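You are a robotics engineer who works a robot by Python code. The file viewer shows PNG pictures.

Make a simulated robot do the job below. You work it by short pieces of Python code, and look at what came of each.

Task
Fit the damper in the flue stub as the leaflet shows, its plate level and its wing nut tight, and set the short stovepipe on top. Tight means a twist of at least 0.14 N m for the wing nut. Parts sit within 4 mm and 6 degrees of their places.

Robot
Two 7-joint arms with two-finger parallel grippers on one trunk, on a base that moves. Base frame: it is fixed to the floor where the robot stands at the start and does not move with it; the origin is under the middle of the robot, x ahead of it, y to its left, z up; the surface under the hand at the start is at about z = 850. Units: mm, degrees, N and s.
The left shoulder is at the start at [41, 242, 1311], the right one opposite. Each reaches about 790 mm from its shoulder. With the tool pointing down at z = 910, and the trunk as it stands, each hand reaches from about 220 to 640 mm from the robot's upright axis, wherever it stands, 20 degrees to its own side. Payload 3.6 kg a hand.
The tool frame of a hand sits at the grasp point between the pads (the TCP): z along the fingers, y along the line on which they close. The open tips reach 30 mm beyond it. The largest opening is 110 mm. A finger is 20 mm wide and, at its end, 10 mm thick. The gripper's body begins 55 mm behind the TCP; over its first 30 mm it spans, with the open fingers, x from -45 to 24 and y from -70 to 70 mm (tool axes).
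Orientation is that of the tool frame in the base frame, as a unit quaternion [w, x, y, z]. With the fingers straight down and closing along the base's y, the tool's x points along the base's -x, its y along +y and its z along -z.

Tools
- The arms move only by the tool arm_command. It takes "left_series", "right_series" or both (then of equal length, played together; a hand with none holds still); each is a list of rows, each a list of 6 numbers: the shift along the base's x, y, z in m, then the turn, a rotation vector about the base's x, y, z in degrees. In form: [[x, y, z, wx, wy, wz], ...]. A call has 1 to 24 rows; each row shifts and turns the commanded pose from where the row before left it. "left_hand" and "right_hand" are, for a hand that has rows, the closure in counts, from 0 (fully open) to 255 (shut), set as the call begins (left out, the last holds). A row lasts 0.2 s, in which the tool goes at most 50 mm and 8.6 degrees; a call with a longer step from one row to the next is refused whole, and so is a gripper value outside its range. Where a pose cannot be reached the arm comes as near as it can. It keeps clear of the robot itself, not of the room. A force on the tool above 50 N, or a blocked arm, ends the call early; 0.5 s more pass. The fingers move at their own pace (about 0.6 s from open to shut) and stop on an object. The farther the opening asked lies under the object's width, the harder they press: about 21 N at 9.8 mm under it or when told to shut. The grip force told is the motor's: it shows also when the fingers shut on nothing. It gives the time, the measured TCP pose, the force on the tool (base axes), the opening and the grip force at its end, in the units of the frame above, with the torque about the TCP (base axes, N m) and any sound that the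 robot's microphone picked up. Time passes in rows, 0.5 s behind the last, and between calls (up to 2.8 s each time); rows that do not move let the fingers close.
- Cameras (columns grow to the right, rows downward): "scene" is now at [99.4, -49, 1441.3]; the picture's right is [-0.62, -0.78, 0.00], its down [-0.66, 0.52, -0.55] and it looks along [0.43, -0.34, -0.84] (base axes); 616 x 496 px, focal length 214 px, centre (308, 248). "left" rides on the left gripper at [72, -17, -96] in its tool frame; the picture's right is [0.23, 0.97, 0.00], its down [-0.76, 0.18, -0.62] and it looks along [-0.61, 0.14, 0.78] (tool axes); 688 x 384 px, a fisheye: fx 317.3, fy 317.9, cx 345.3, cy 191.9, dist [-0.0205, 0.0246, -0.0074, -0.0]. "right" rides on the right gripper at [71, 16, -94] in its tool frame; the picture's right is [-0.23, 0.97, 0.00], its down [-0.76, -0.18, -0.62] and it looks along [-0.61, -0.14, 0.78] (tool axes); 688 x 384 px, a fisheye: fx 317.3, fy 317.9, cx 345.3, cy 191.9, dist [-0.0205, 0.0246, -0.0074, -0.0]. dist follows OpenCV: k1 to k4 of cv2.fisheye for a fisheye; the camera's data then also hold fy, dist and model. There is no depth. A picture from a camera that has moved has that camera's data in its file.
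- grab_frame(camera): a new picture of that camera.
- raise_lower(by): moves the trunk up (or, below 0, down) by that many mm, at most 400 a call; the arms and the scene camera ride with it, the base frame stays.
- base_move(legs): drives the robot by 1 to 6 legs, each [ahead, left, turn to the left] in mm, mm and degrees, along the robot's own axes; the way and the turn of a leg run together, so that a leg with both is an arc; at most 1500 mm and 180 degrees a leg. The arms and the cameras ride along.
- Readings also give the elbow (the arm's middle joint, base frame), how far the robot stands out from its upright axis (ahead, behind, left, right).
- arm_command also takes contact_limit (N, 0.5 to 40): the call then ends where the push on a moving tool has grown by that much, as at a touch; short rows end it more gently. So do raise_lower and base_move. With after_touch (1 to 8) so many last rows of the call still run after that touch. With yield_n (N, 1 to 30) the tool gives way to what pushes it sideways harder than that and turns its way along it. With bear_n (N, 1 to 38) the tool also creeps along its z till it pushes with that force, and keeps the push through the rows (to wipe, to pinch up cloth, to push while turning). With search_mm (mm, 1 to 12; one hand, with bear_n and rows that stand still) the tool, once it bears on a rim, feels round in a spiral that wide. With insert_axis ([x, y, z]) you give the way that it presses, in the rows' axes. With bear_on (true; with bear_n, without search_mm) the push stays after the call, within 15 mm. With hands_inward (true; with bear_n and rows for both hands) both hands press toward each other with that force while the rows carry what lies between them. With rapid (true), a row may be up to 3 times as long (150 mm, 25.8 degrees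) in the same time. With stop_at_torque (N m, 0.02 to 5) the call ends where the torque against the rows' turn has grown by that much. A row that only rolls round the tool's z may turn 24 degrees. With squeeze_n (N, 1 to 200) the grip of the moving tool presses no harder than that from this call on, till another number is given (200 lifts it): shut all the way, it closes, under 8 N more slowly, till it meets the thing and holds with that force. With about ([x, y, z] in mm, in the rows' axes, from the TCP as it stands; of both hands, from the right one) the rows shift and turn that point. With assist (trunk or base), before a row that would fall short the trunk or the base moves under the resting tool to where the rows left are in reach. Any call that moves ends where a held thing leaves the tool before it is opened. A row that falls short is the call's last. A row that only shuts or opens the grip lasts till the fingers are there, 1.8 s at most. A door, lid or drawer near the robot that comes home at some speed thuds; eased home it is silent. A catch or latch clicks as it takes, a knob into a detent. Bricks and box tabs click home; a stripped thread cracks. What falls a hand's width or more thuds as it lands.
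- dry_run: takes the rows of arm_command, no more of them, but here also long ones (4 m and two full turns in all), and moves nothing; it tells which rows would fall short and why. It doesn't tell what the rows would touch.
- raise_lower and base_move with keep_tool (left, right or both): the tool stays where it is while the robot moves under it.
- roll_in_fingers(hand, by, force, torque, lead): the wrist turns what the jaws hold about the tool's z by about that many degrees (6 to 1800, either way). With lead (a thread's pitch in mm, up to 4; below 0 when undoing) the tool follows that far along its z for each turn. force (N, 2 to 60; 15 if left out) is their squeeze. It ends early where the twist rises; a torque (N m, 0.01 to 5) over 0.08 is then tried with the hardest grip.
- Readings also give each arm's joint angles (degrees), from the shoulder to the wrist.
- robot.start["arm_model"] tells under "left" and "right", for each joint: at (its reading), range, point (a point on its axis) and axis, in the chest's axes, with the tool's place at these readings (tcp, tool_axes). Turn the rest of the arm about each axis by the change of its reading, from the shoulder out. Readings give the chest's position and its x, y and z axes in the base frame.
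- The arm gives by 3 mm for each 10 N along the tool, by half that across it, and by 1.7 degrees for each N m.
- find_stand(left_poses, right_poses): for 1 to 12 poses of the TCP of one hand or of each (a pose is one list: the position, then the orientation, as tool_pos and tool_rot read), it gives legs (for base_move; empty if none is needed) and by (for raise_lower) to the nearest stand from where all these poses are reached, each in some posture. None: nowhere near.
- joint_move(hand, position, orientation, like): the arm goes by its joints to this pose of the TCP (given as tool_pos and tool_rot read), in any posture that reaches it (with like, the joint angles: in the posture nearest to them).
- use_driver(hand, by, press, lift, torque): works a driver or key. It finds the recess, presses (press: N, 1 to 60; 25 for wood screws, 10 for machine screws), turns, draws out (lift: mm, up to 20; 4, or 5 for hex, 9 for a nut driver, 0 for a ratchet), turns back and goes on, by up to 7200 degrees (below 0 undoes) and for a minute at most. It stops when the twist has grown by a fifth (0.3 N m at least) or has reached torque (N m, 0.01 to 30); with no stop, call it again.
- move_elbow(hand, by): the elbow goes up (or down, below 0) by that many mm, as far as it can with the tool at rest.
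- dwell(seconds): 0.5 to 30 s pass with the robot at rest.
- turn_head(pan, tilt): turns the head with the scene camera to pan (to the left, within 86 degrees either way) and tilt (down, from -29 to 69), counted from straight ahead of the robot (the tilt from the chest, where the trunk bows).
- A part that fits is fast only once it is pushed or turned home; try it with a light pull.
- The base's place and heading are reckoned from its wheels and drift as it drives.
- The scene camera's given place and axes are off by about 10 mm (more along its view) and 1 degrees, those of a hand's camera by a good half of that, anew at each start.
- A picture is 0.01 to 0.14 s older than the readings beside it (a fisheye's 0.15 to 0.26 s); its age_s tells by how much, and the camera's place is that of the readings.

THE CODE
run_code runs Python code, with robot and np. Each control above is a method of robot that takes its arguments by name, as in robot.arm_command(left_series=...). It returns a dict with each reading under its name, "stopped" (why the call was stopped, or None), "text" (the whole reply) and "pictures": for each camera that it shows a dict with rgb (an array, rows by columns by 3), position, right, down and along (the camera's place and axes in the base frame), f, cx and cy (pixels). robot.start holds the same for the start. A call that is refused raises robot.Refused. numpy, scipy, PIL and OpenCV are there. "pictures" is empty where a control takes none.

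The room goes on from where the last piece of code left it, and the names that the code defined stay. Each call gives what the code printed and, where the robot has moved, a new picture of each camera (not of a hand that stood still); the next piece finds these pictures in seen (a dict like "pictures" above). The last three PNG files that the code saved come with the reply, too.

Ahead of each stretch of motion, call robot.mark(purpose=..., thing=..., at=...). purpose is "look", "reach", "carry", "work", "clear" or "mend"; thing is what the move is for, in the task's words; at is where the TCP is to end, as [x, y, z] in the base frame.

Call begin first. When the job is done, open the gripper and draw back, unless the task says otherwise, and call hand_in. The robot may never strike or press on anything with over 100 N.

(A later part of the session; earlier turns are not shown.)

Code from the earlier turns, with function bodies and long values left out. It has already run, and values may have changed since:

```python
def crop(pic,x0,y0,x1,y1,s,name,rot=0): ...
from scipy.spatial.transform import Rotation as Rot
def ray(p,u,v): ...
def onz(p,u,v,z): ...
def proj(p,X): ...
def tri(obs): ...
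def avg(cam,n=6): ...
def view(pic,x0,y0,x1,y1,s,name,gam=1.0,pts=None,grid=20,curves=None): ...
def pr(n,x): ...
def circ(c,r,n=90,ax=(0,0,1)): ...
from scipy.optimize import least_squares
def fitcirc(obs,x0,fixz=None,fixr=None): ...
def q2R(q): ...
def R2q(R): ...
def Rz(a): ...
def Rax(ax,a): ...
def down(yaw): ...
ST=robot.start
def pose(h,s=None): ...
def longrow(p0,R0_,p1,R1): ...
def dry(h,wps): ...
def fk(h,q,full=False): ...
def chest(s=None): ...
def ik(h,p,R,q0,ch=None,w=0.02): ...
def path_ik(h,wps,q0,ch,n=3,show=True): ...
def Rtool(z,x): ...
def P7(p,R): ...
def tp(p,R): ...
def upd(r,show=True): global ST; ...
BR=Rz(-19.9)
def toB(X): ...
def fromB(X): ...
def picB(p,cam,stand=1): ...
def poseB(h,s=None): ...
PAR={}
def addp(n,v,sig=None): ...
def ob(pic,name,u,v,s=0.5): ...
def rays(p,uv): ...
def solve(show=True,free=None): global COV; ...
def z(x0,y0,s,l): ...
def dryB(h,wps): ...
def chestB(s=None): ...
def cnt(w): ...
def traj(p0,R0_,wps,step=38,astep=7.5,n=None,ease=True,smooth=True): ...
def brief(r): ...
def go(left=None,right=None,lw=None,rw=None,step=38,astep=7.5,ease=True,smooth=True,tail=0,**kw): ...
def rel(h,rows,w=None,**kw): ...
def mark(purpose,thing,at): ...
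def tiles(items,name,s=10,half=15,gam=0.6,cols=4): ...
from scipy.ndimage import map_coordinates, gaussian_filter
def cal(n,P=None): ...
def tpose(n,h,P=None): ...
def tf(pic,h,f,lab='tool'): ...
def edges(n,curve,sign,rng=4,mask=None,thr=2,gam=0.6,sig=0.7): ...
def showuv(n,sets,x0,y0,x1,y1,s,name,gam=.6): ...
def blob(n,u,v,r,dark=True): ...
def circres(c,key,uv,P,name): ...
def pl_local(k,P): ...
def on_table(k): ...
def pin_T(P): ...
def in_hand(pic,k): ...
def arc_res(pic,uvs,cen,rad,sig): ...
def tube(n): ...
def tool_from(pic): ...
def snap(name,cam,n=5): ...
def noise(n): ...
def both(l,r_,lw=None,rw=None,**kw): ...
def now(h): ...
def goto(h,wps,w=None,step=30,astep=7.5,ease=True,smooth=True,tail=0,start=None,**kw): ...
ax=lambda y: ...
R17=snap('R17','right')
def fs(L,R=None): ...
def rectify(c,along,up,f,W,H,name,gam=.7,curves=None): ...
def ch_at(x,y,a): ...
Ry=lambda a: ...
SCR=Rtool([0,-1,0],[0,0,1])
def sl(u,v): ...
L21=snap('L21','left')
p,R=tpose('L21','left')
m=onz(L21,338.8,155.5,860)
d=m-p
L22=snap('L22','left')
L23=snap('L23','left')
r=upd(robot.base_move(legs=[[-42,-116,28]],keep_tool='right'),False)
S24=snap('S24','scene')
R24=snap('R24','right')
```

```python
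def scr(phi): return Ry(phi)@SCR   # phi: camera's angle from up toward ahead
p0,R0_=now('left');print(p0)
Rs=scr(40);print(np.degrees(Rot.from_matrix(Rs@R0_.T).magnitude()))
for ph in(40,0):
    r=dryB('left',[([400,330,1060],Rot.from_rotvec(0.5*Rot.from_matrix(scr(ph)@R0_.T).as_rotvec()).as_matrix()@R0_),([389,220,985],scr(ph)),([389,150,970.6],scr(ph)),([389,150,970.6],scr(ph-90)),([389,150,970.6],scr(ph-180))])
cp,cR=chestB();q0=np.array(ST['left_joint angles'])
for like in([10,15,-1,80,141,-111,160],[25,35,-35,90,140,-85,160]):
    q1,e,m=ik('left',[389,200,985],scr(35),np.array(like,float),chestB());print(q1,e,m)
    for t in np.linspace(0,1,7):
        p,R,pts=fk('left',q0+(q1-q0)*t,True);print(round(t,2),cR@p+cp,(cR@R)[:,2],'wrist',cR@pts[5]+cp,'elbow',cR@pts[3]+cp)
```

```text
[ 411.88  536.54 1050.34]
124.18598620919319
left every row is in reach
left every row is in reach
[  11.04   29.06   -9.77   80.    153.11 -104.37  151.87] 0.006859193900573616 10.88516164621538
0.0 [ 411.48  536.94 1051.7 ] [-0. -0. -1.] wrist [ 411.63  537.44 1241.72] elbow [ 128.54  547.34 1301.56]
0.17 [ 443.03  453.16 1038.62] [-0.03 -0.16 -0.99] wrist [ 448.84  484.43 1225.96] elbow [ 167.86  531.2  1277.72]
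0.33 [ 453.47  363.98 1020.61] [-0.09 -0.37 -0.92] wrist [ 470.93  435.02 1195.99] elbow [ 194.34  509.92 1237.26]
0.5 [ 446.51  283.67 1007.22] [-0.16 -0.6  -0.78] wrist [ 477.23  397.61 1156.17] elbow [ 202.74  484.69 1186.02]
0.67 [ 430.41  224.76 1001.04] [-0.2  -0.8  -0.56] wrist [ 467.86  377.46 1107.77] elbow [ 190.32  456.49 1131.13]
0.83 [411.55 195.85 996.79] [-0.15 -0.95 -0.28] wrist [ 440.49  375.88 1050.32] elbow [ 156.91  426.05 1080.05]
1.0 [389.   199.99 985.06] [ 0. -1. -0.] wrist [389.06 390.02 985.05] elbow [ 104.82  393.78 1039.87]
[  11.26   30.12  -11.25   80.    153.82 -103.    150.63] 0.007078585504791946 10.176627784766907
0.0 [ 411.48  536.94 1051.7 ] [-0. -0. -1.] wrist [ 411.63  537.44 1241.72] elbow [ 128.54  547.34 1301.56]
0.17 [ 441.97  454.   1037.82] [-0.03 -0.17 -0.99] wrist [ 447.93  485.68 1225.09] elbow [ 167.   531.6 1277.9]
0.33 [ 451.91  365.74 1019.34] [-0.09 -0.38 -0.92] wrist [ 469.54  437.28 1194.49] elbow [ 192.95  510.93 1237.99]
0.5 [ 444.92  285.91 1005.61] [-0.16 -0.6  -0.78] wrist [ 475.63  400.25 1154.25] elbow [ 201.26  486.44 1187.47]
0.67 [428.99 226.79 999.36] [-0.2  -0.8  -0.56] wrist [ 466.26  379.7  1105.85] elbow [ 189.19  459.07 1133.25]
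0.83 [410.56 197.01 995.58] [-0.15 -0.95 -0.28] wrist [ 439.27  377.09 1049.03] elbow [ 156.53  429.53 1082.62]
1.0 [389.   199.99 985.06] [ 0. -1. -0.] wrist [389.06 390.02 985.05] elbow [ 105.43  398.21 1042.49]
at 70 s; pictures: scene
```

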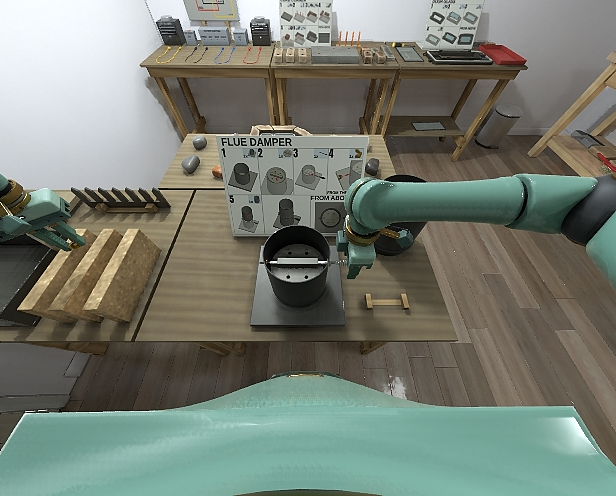

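```python
mark('carry','wing nut to the rod\'s threaded end',[389,170,971])
Rs=scr(35);rv=Rot.from_matrix(Rs@R0_.T).as_rotvec();Rm=lambda t:Rot.from_rotvec(t*rv).as_matrix()@R0_
rows=traj(p0,R0_,[([402,350,1055],Rm(.42)),([391,215,1012],Rm(.85)),([389,171,971],Rs)],step=36,astep=7.6)
rr=[[float(x) for x in BR@np.array([0.8,0,0])/1000]+[0.,0.,0.]]+[[0.]*6]*(len(rows)-1)
print(len(rows))
r=upd(robot.arm_command(left_series=rows,right_series=rr,right_hand=255),False);brief(r);print(toB(r['left_elbow']))
L25=snap('L25','left');S25=snap('S25','scene');print(tpose('L25','left'))
view(L25,240,20,440,220,5,'a.png',0.6,grid=10,pts=[[388.9,118,970.6],[388.8,102,970.6]])
view(S25,195,225,335,300,9,'b.png',0.7,grid=10)
```

```text
17
t 73.8 stopped: None
left p [389.  170.9 971.1] x [0.573, -0.002, 0.82] z [-0.002, -1.0, -0.001] F [-0.8 -0.5  0. ] M [-0.03  0.02  0.01] w 16.9 g 21.3 q [ 17.  38. -31.  80. 160. -87. 135.]
right p [ 387.8 -110.1  987.5] x [-0.001, -1.0, -0.006] z [-0.005, 0.006, -1.0] F [-0.8  1.8  1.3] M [-0.05  0.02  0.06] w 23.8 g 21.0 q [ 81.  33. -99. 109. 103. -94.  17.]
  > left joints allow a turn about the tool's z of: [360.0, -40.0]
  > right joints allow a turn about the tool's z of: [160.0, -190.0]
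[ 123.39  425.93 1064.1 ]
(array([390.23, 170.94, 971.73]), array([[ 0.57, -0.82,  0.  ],
       [-0.  , -0.  , -1.  ],
       [ 0.82,  0.57, -0.  ]]))
at 74 s; pictures: scene, right, left, a.png, b.png
```

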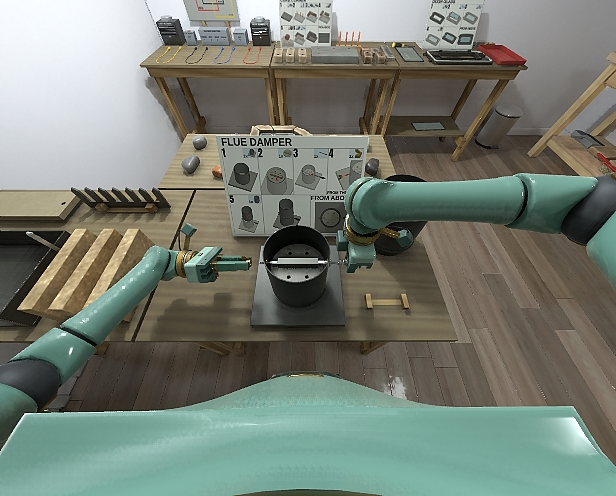

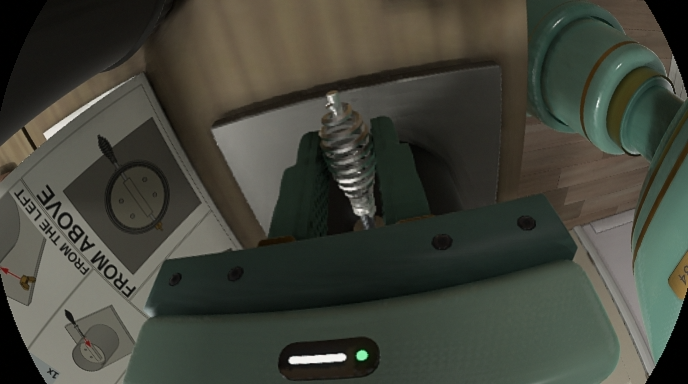

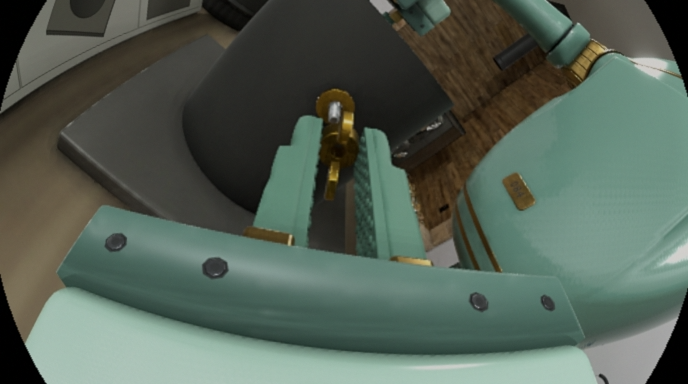

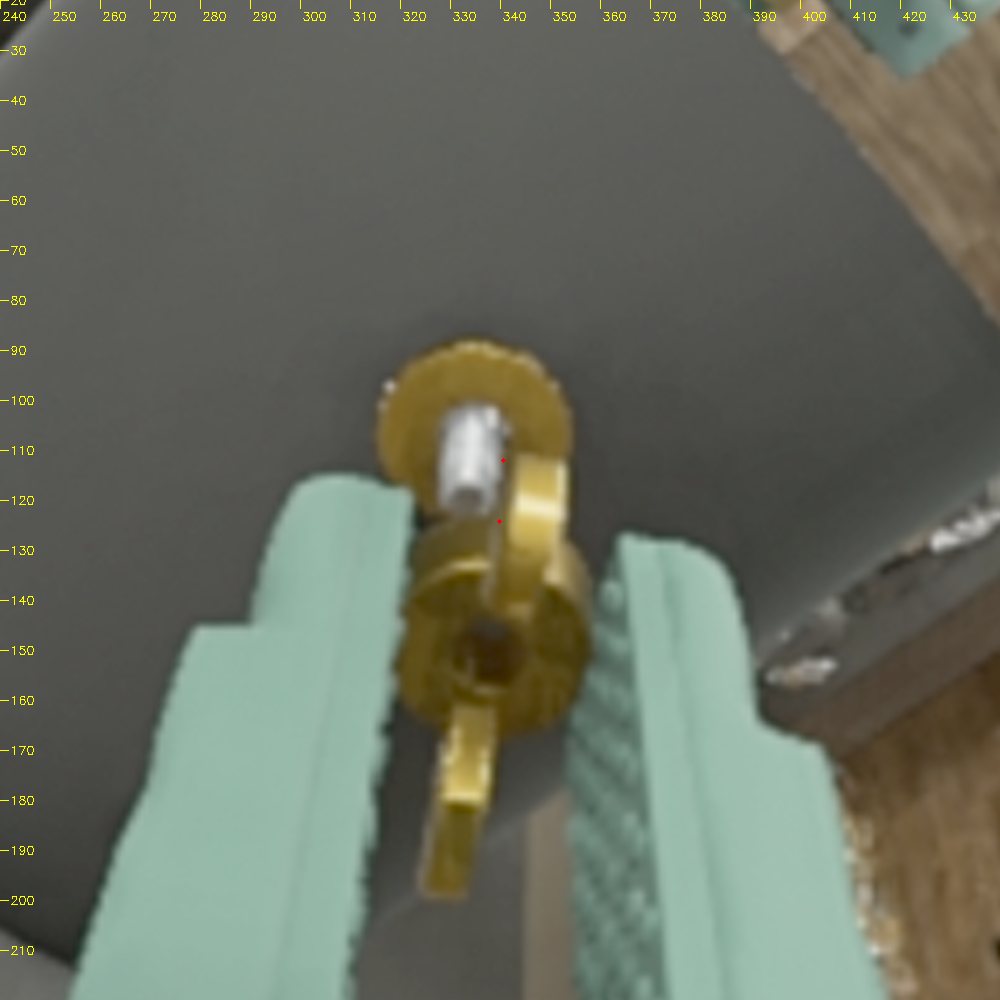

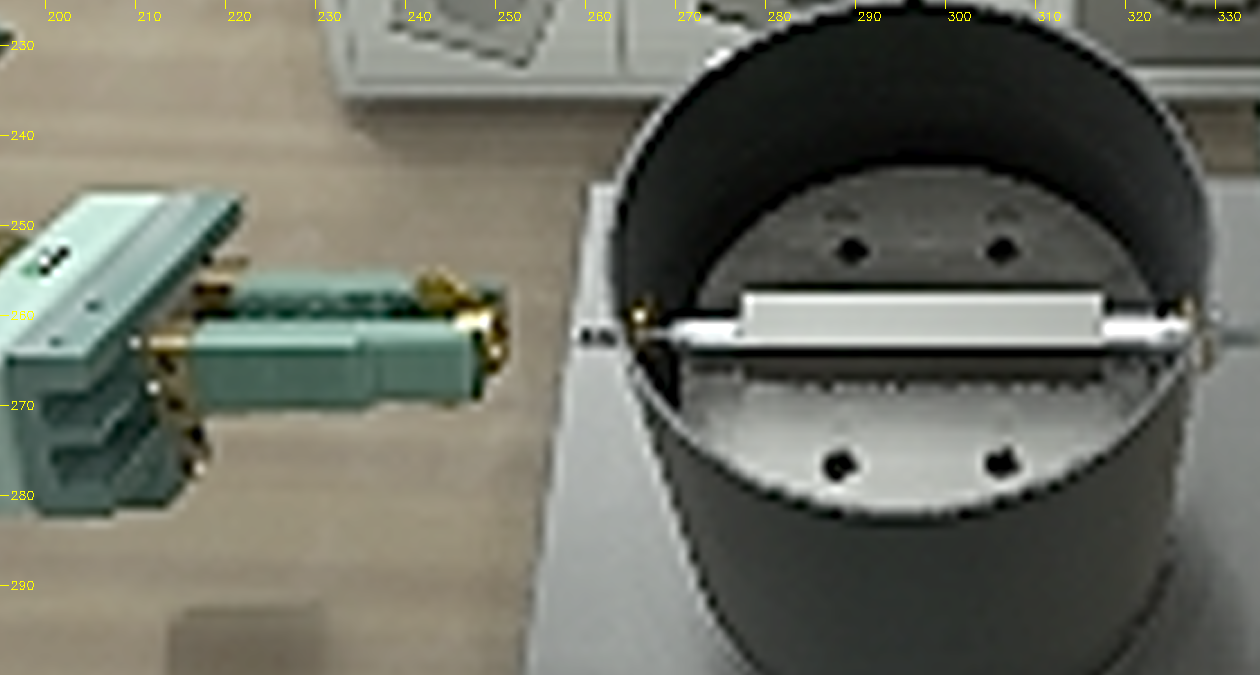

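```python
p,R=tpose('L25','left')
def ontool(n,u,v,zt,h='left'):
    c=cal(n);p,R=tpose(n,h);d=R.T@ray(c,u,v);o=R.T@(c['position']-p);return o+d*(zt-o[2])/d[2]
print('nut top',ontool('L25',337.4,150.4,22.3),'foot near',ontool('L25',341.5,123,32.3),'L23',ontool('L23',337.4,150.4,22.3))
for zt in(50,53,56):
    print(zt,'tip',ontool('L25',333.3,119,zt),'bush',ontool('L25',334.9,106,zt+15.5),'r',np.linalg.norm(ontool('L25',315.5,104,zt+15.5)-ontool('L25',354.3,109,zt+15.5))/2)
view(L25,30,0,470,240,3.2,'a.png',0.5,pts=[PAR['FL']+[-2,0,0],PAR['FR']+[-2,0,0]],curves=[circ(PAR['stub'][:3]+[-2,0,0],PAR['stub'][3]+1,200),circ([388.2,22.7,863.3],PAR['stub'][3]+1,200),circ([388.8,102,970.6],12,30,(0,1,0))])
nf=p+R@[0,0,32.3]
view(S25,235,250,275,275,28,'b.png',0.7,grid=5,pts=[nf,[388.9,118,970.6]]+[p+R@[a,b,30.3] for a in(-10,10) for b in(-19,-9,9,19)])
print(tri([(L25,333.3,119),(S25,259.2,262.4)]),nf)
```

```text
nut top [ 0.53 -0.44 22.3 ] foot near [ 8.88 -0.63 32.3 ] L23 [ 0.53 -0.44 22.3 ]
50 tip [ 1.89 -3.46 50.  ] bush [ 2.64 -3.27 65.5 ] r 10.590094389881934
53 tip [ 0.52 -3.27 53.  ] bush [ 1.41 -3.1  68.5 ] r 10.788559737463919
56 tip [-0.85 -3.08 56.  ] bush [ 0.19 -2.93 71.5 ] r 10.987025085045905
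(array([391.45, 116.57, 968.91]), [array([0.8, 2.8]), array([ 0.3, -0.6])]) [390.3  138.64 971.65]
at 74 s; pictures: a.png, b.png
```

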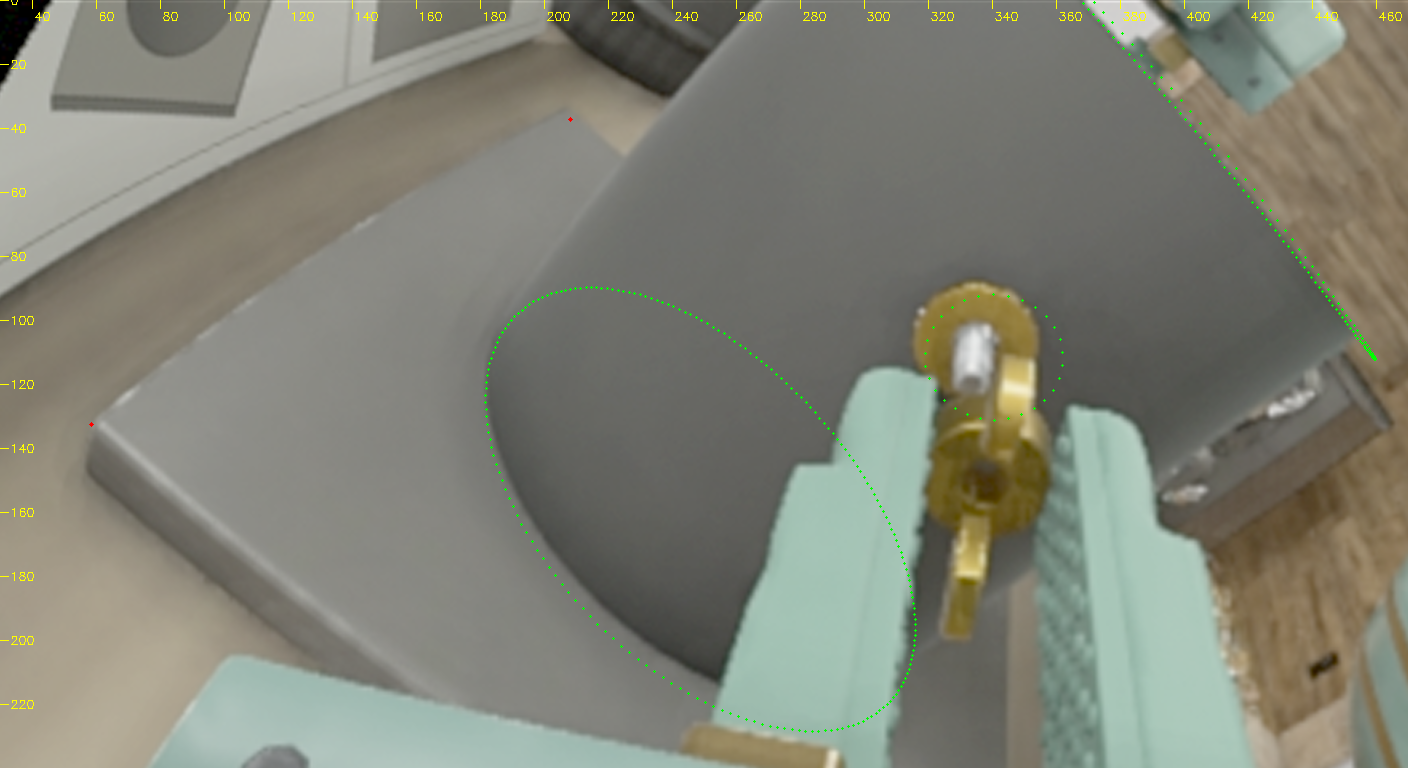

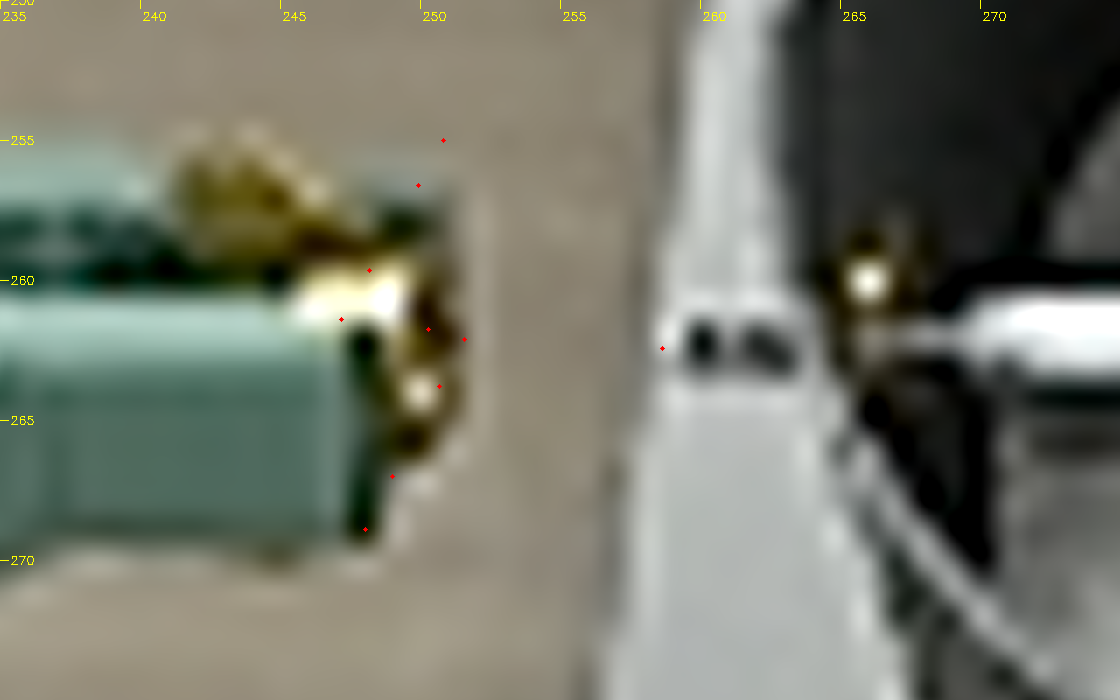

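```python
mark('carry','wing nut onto the rod\'s threaded end',[391,149,969])
r=rel('left',[[1.4,-8,-1.4],[0.6,-10,-0.6]])
L26=snap('L26','left');S26=snap('S26','scene');p,R=tpose('L26','left');print(p)
view(L26,280,80,400,210,8,'a.png',0.6,grid=10,curves=[circ(p+R@[1.1,-0.3,52],10.9,40,(0,1,0))])
view(S26,235,250,275,275,28,'b.png',0.7,grid=5)
```

```text
t 74.7 stopped: None
left p [390.5 152.4 969.4] x [0.569, -0.005, 0.822] z [-0.002, -1.0, -0.005] F [-0.1  0.6 -0.4] M [ 0.    0.02 -0.04] w 16.9 g 21.2 q [ 16.  34. -28.  80. 155. -86. 138.]
right p [ 387.8 -110.1  987.5] x [-0.001, -1.0, -0.006] z [-0.005, 0.006, -1.0] F [-1.3  1.2  1.4] M [0.04 0.04 0.04] w 23.8 g 21.1 q [ 81.  33. -99. 109. 103. -94.  17.]
  > left joints allow a turn about the tool's z of: [360.0, -40.0]
[391.29 151.51 970.58]
at 75 s; pictures: scene, left, a.png, b.png
```

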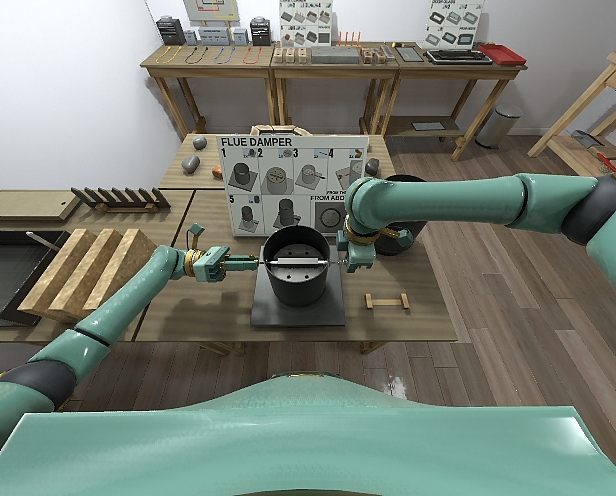

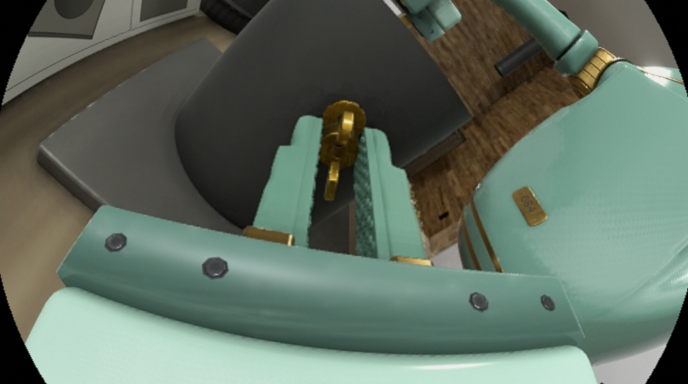

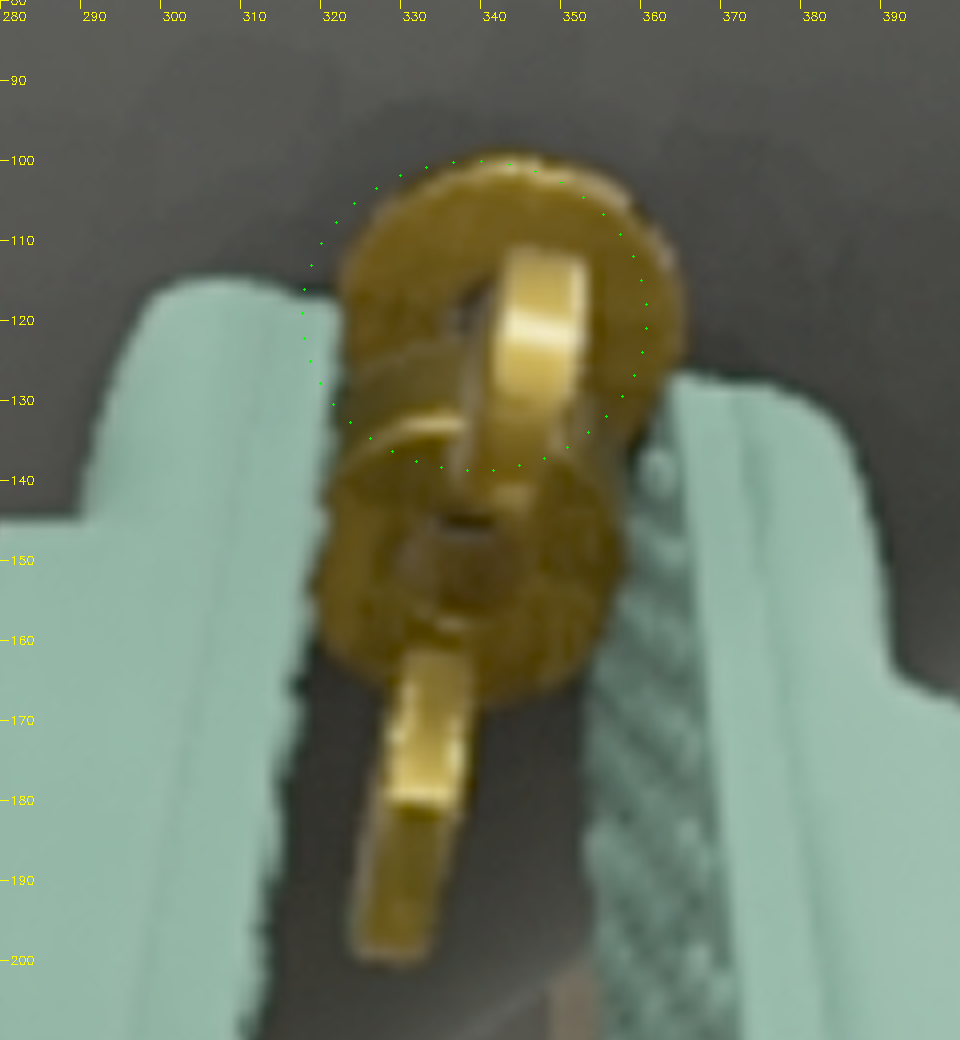

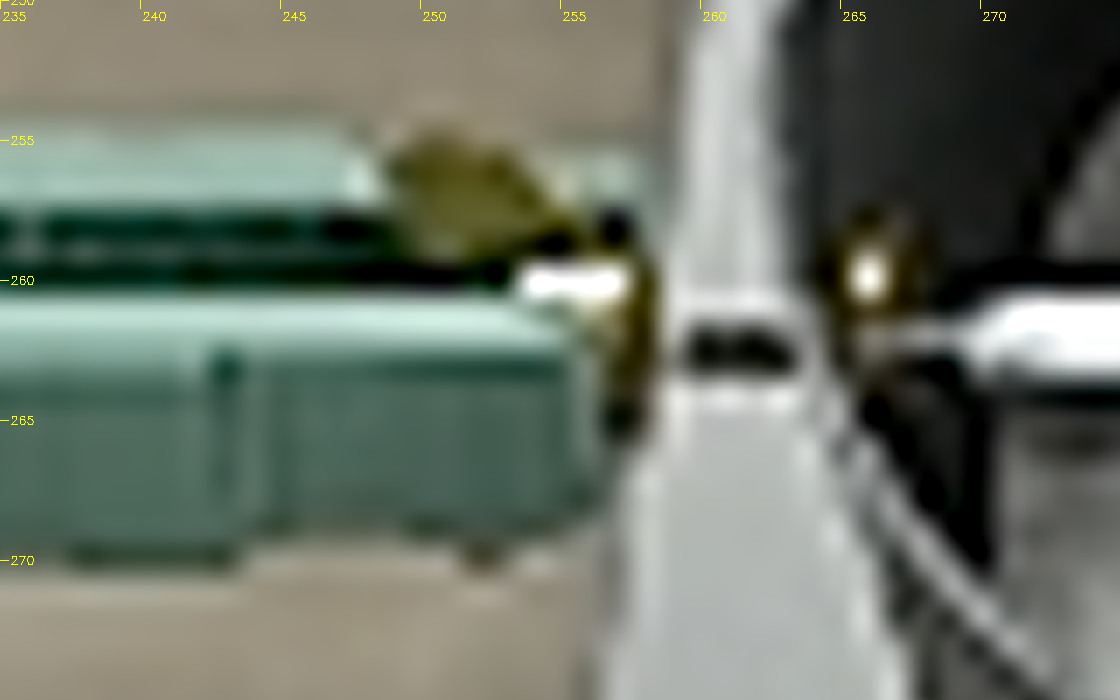

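```python
L27=snap('L27','left');S27=snap('S27','scene');p,R=tpose('L27','left');print(p,R)
print(np.abs(L27['rgb'].astype(int)-L26['rgb']).mean())
view(L27,280,80,400,210,8,'a.png',0.6,grid=10,curves=[circ(p+R@[1.1,-0.3,52],10.9,40,(0,1,0))])
view(S27,235,250,275,275,28,'b.png',0.7,grid=5,pts=[p+R@[0,0,32.3]]+[p+R@[a,b,30.3] for a in(-10,10) for b in(-19,-9,9,19)])
sl_=seen['left'];print(sl_['age_s'])
```

```text
[391.29 151.51 970.58] [[ 0.57 -0.82 -0.  ]
 [-0.   -0.   -1.  ]
 [ 0.82  0.57 -0.  ]]
1.6437565608850129
0.214
at 75 s; pictures: a.png, b.png
```

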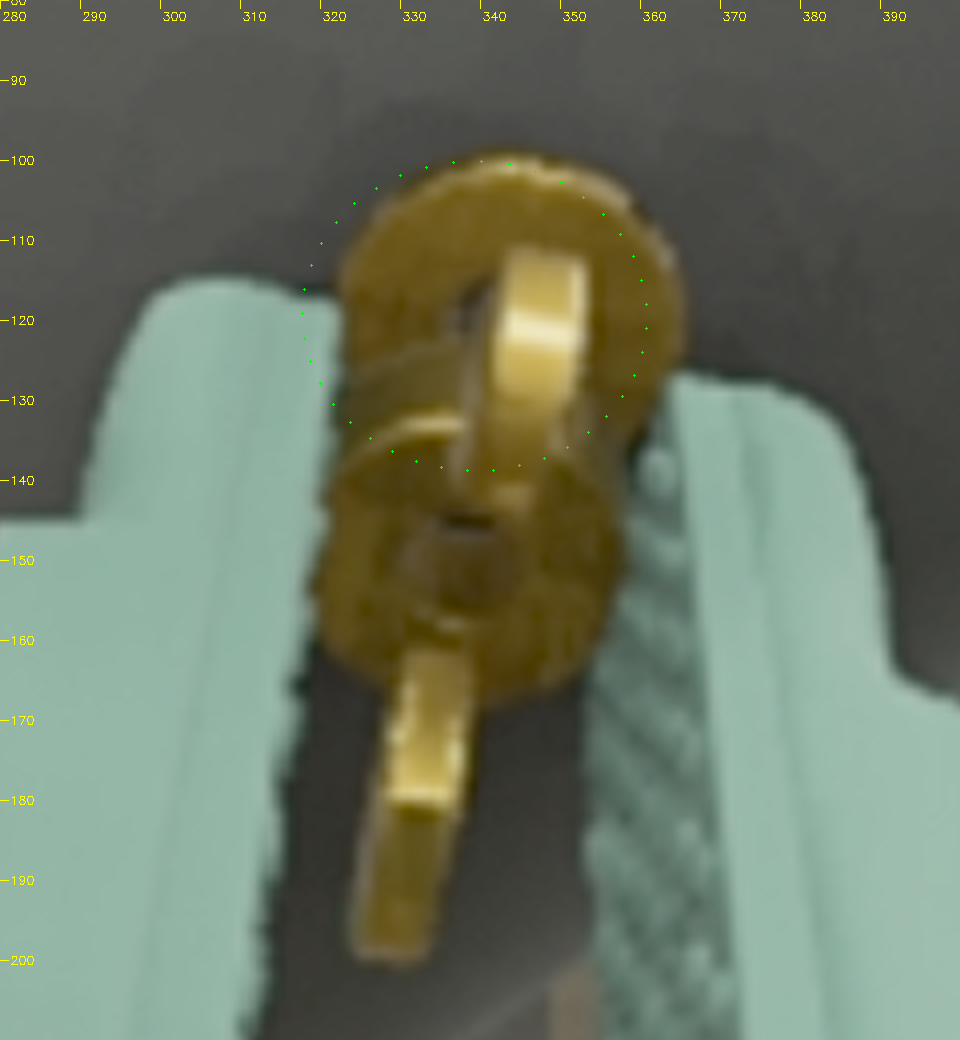

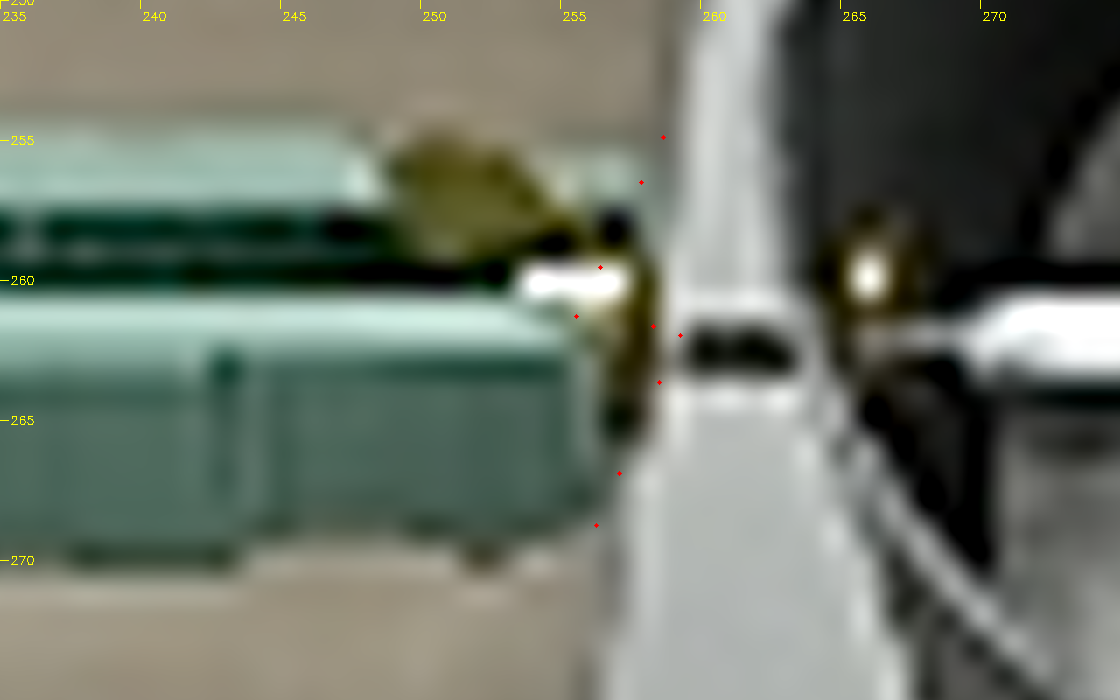

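```python
r=rel('left',[[-1.7,0,1.2],[0,0,0]]+[[0,-1,0]]*12,contact_limit=3)
```

```text
t 77.8 stopped: None
left p [388.  142.6 970.6] x [0.57, -0.004, 0.822] z [-0.005, -1.0, -0.001] F [-0.1  1.8  0.4] M [-0.04  0.02  0.02] w 16.9 g 20.6 q [ 16.  33. -29.  81. 154. -85. 138.]
right p [ 387.8 -110.2  987.5] x [-0.001, -1.0, -0.006] z [-0.005, 0.006, -1.0] F [-1.1 -0.3  1.8] M [-0.01  0.01  0.02] w 23.8 g 21.0 q [ 81.  33. -99. 109. 103. -94.  17.]
  > left joints allow a turn about the tool's z of: [260.0, -40.0]
at 78 s; pictures: scene, left
```

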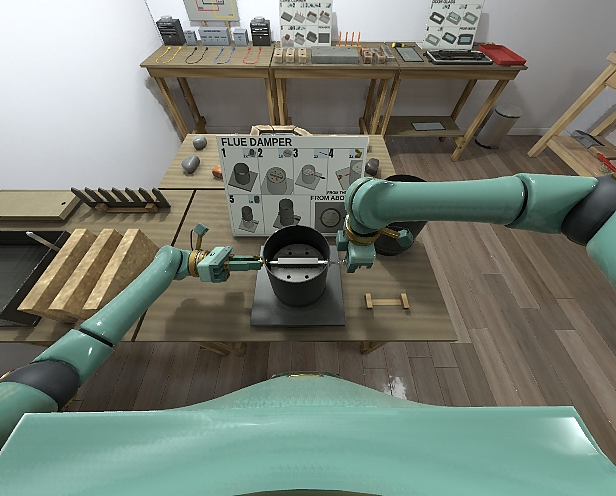

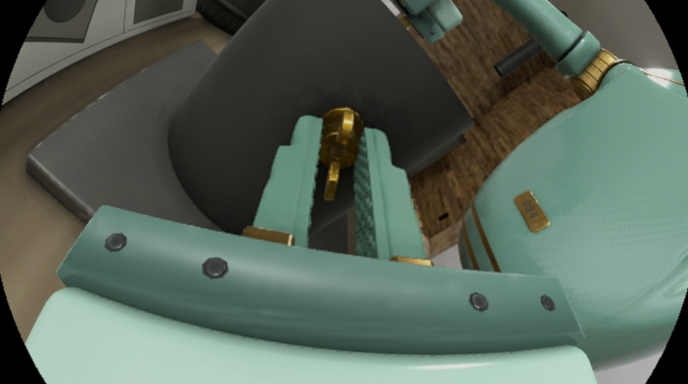

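```python
L28=snap('L28','left');S28=snap('S28','scene');p,R=tpose('L28','left');print(p)
def fitbush(n,zt0,show=True):
    c=cal(n);p,R=tpose(n,'left')
    cur=np.array([p+R@[1+10.9*np.cos(a),10.9*np.sin(a),zt0] for a in np.linspace(0,2*np.pi,48,endpoint=False)])
    a=c['rgb'].astype(float);sat=(a[...,0]-a[...,2])/(a[...,0]+a[...,2]+10);g=gaussian_filter(sat,.7);uv=proj(c,cur);cen=uv.mean(0);out=[]
    for q in uv:
        if q[1]>cen[1]-1: continue
        nn=(q-cen)/np.linalg.norm(q-cen);s=np.arange(-7,7,.1);P_=q+s[:,None]*nn;pf=map_coordinates(g,[P_[:,1],P_[:,0]],order=1);j=np.gradient(gaussian_filter(pf,3)).argmin();out.append(P_[j])
    X=np.array([ontool(n,u,v,zt0) for u,v in out])
    s=least_squares(lambda x:np.hypot(X[:,0]-x[0],X[:,1]-x[1])-x[2],[1,0,11],loss='soft_l1',f_scale=.2)
    if show: print(n,'bush at z',zt0,'->',s.x,np.abs(s.fun).mean())
    return s.x
fitbush('L25',69.5);fitbush('L27',52);fitbush('L28',52-(151.5-p[1]))
view(L28,280,80,400,210,8,'a.png',0.6,grid=10)
view(S28,235,250,275,275,28,'b.png',0.7,grid=5)
```

```text
[388.99 141.01 971.72]
L25 bush at z 69.5 -> [ 1.41 -3.05 10.63] 0.4624921516872617
L27 bush at z 52 -> [ 2.86  1.32 10.15] 0.4252300819452813
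L28 bush at z 41.50684530496994 -> [4.71 0.38 9.1 ] 0.38345671400429143
at 78 s; pictures: a.png, b.png
```

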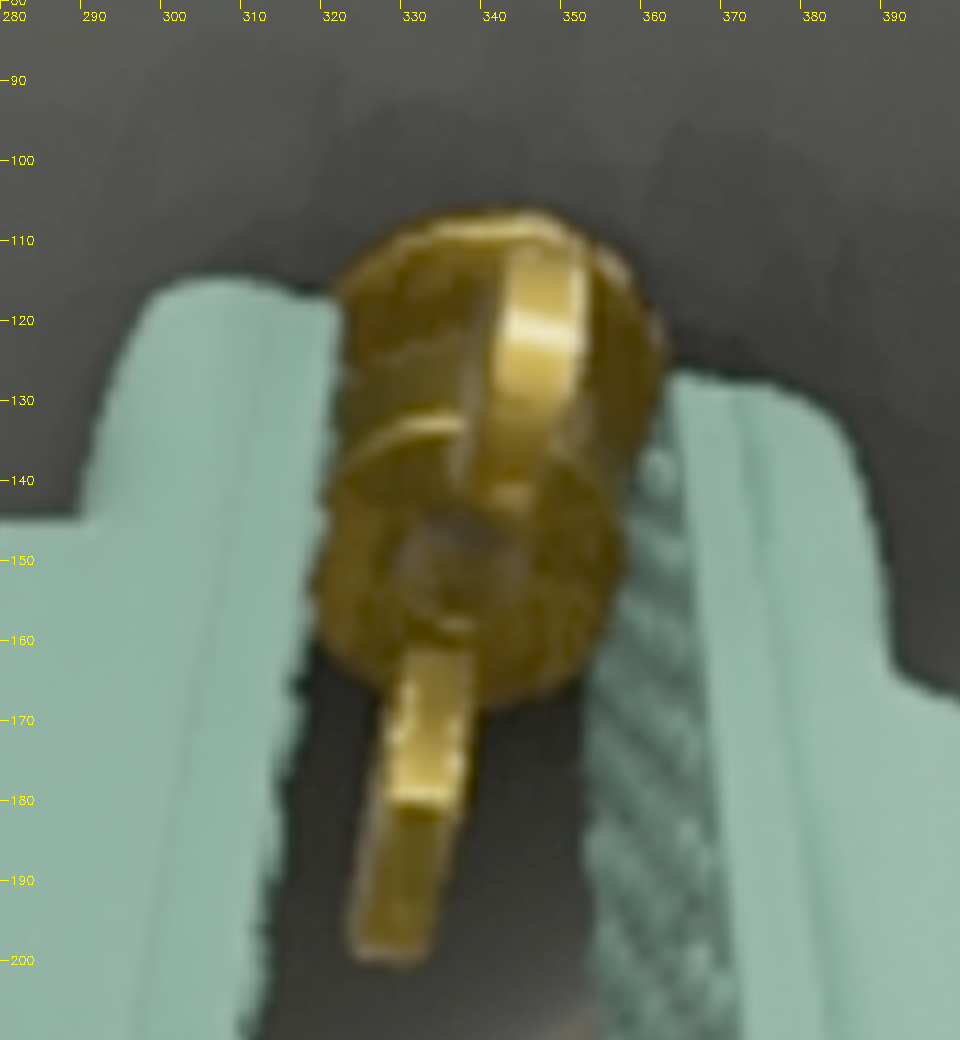

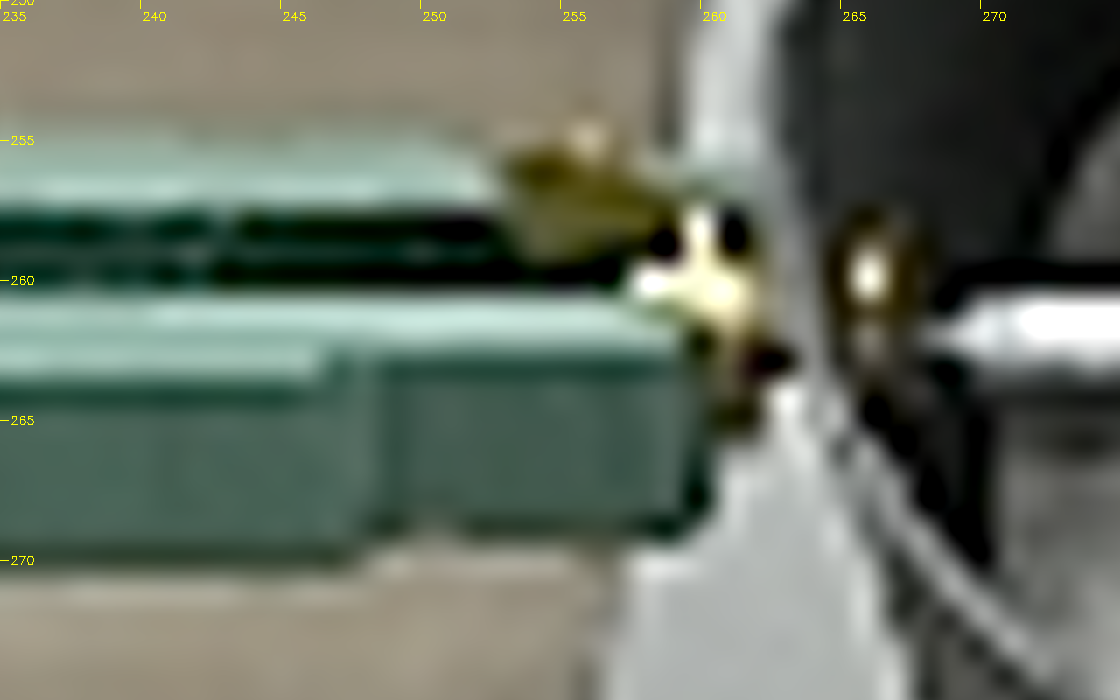

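```python
mark('work','wing nut (screw on)',[389,135,971])
def spin(deg,per=22.5):
    n=int(np.ceil(abs(deg)/per-1e-9));zt=poseB('left')[1][:,2]
    return [[0,0,0]+list(zt*deg/n)]*n
r=rel('left',spin(180),bear_n=3,stop_at_torque=0.12)
```

```text
t 79.9 stopped: None
left p [389.6 138.9 970.8] x [-0.573, 0.005, -0.819] z [-0.014, -1.0, 0.004] F [-0.2  1.1  3.7] M [-0.07  0.02  0.  ] w 16.9 g 20.6 q [  11.    8.    6.   81.  138. -120.  -15.]
right p [ 387.7 -110.3  987.5] x [-0.001, -1.0, -0.006] z [-0.005, 0.006, -1.0] F [-0.9 -1.   1.2] M [ 0.06 -0.01  0.  ] w 23.8 g 20.7 q [ 80.  33. -99. 109. 103. -94.  17.]
  > left joints allow a turn about the tool's z of: [100.0, -220.0]
at 80 s; pictures: scene, left
```

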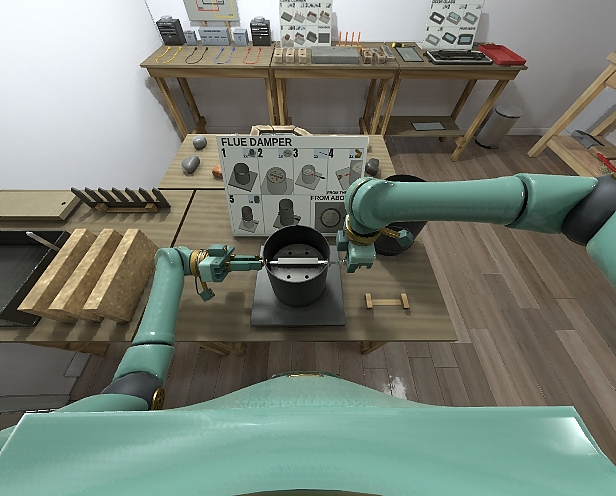

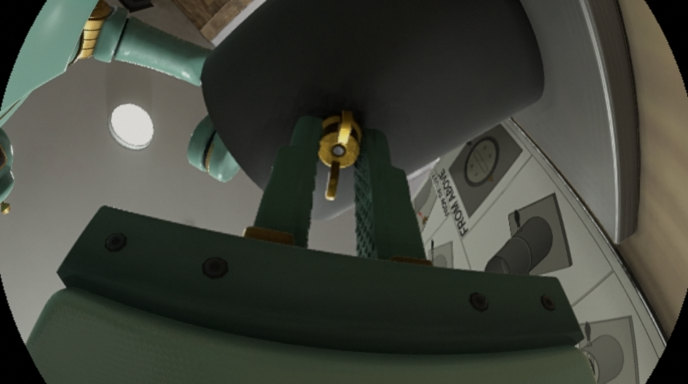

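```python
L29=snap('L29','left');S29=snap('S29','scene');p,R=tpose('L29','left');print(p,toB(ST['left_elbow']))
view(L29,280,80,400,210,8,'a.png',0.5,grid=10)
view(S29,235,240,345,290,12,'b.png',0.7,grid=5)
r=rel('left',[[0,1.0,0.7],[0,1.2,0],[0,0,0],[0,0,0],[0,0,0]])
```

```text
[391.2  138.38 969.86] [ 108.32  295.41 1006.1 ]
t 80.9 stopped: None
left p [389.6 138.9 970.8] x [-0.57, 0.002, -0.822] z [-0.01, -1.0, 0.004] F [ 1.1 -2.9  1.8] M [-0.03  0.03 -0.01] w 16.9 g 20.9 q [  11.    8.    6.   81.  138. -120.  -15.]
right p [ 387.7 -110.3  987.5] x [-0.001, -1.0, -0.006] z [-0.005, 0.006, -1.0] F [-0.9  1.6  0.6] M [ 0.    0.   -0.02] w 23.8 g 21.3 q [ 81.  33. -99. 109. 103. -94.  17.]
  > left joints allow a turn about the tool's z of: [110.0, -220.0]
at 81 s; pictures: scene, a.png, b.png
```

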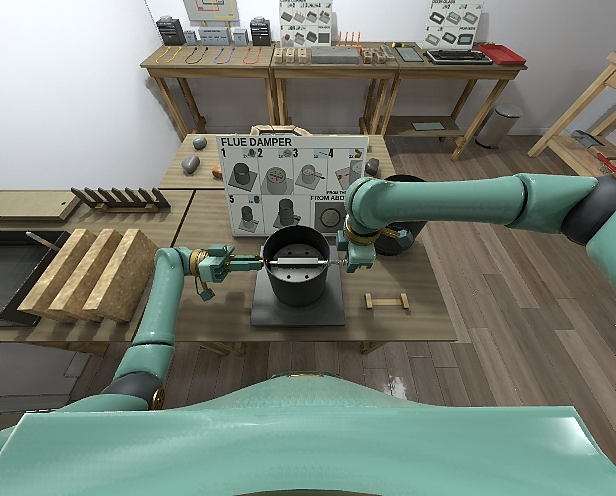

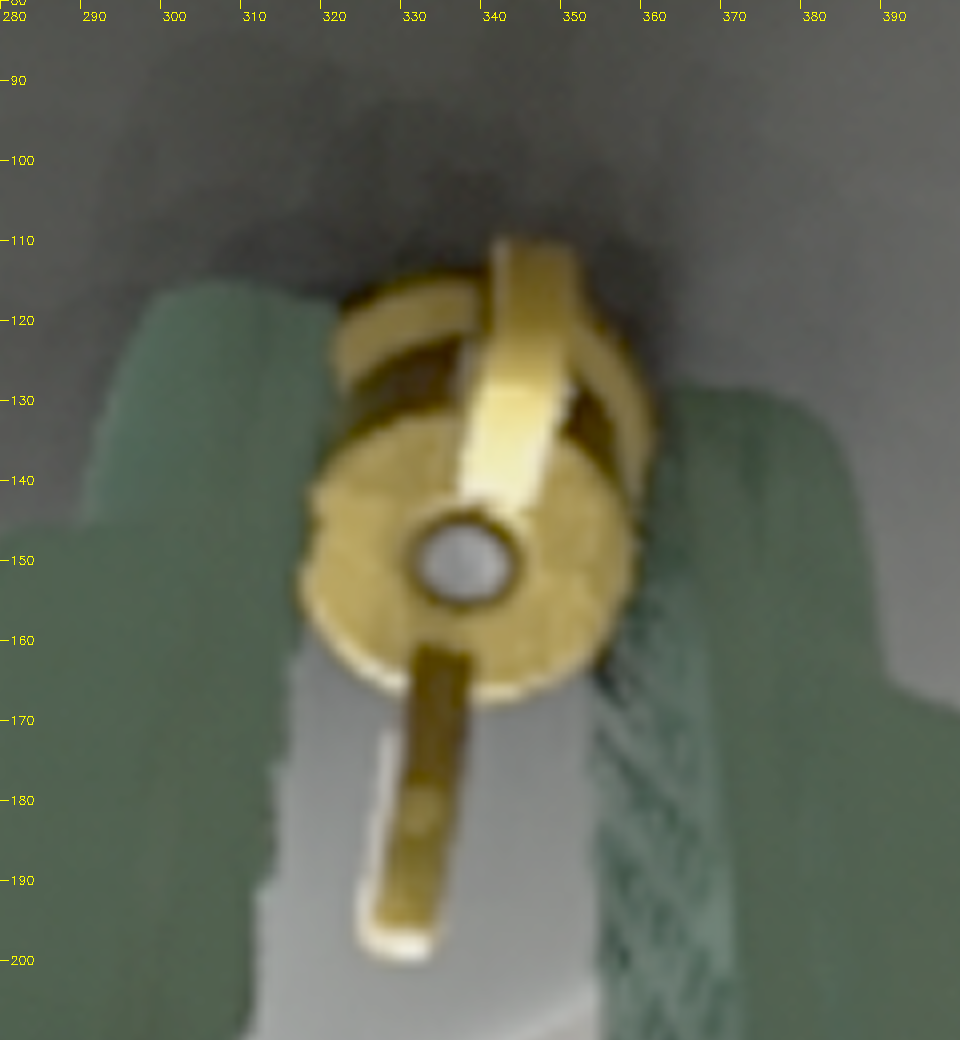

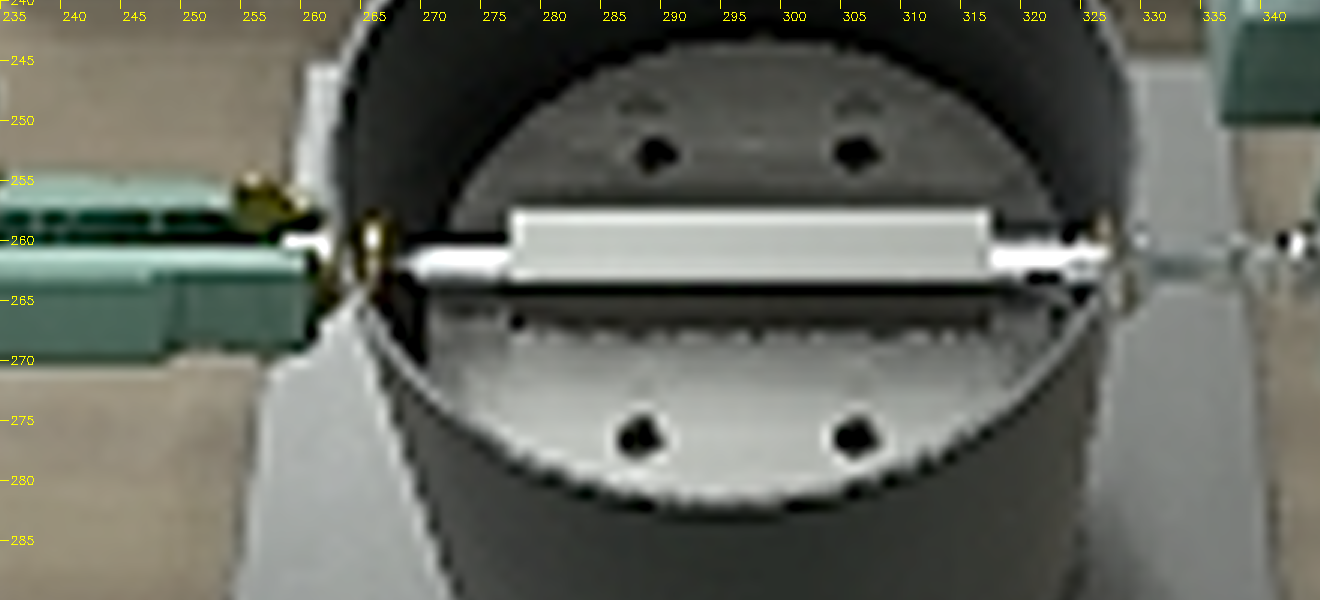

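```python
def back(d=(0,0,0)):
    rows=[[0,0,0]]+[list(np.array(d)/8)+q[3:] for q in spin(-180)]
    return rel('left',rows,w=52)
r=back((0,-1.2,0))
```

```text
t 83.4 stopped: None
left p [389.5 138.9 970.5] x [0.575, 0.004, 0.818] z [-0.011, -1.0, 0.012] F [ 0.3  0.1 -0.3] M [-0.01  0.03  0.01] w 51.8 g 0.1 q [ 16.  33. -30.  81. 155. -85. 137.]
right p [ 387.8 -110.3  987.5] x [-0.001, -1.0, -0.01] z [-0.008, 0.01, -1.0] F [-0.7 -0.1  1. ] M [-0.01  0.02  0.02] w 23.8 g 20.8 q [ 81.  33. -99. 109. 103. -94.  17.]
  > left joints allow a turn about the tool's z of: [260.0, -40.0]
at 83 s; pictures: scene, left
```

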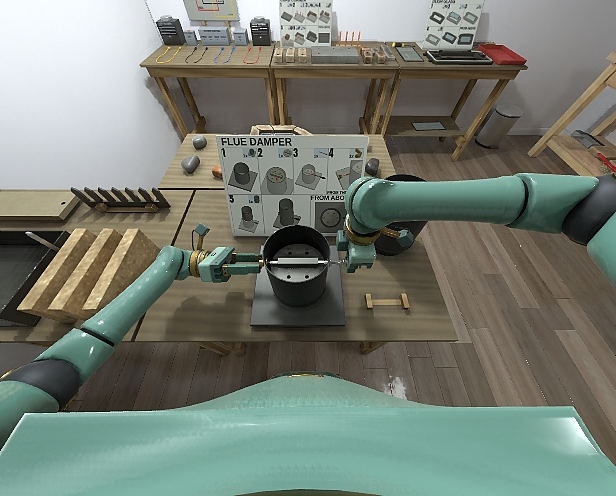

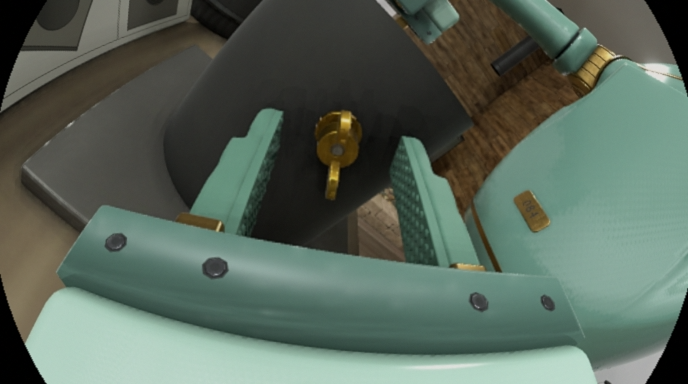

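```python
L30=snap('L30','left');p,R=tpose('L30','left');print(p)
view(L30,280,80,400,210,8,'a.png',0.5,grid=10,pts=[p+R@[0.53,-0.44,22.3]])
```

```text
[390.12 139.79 970.98]
at 83 s; pictures: a.png
```

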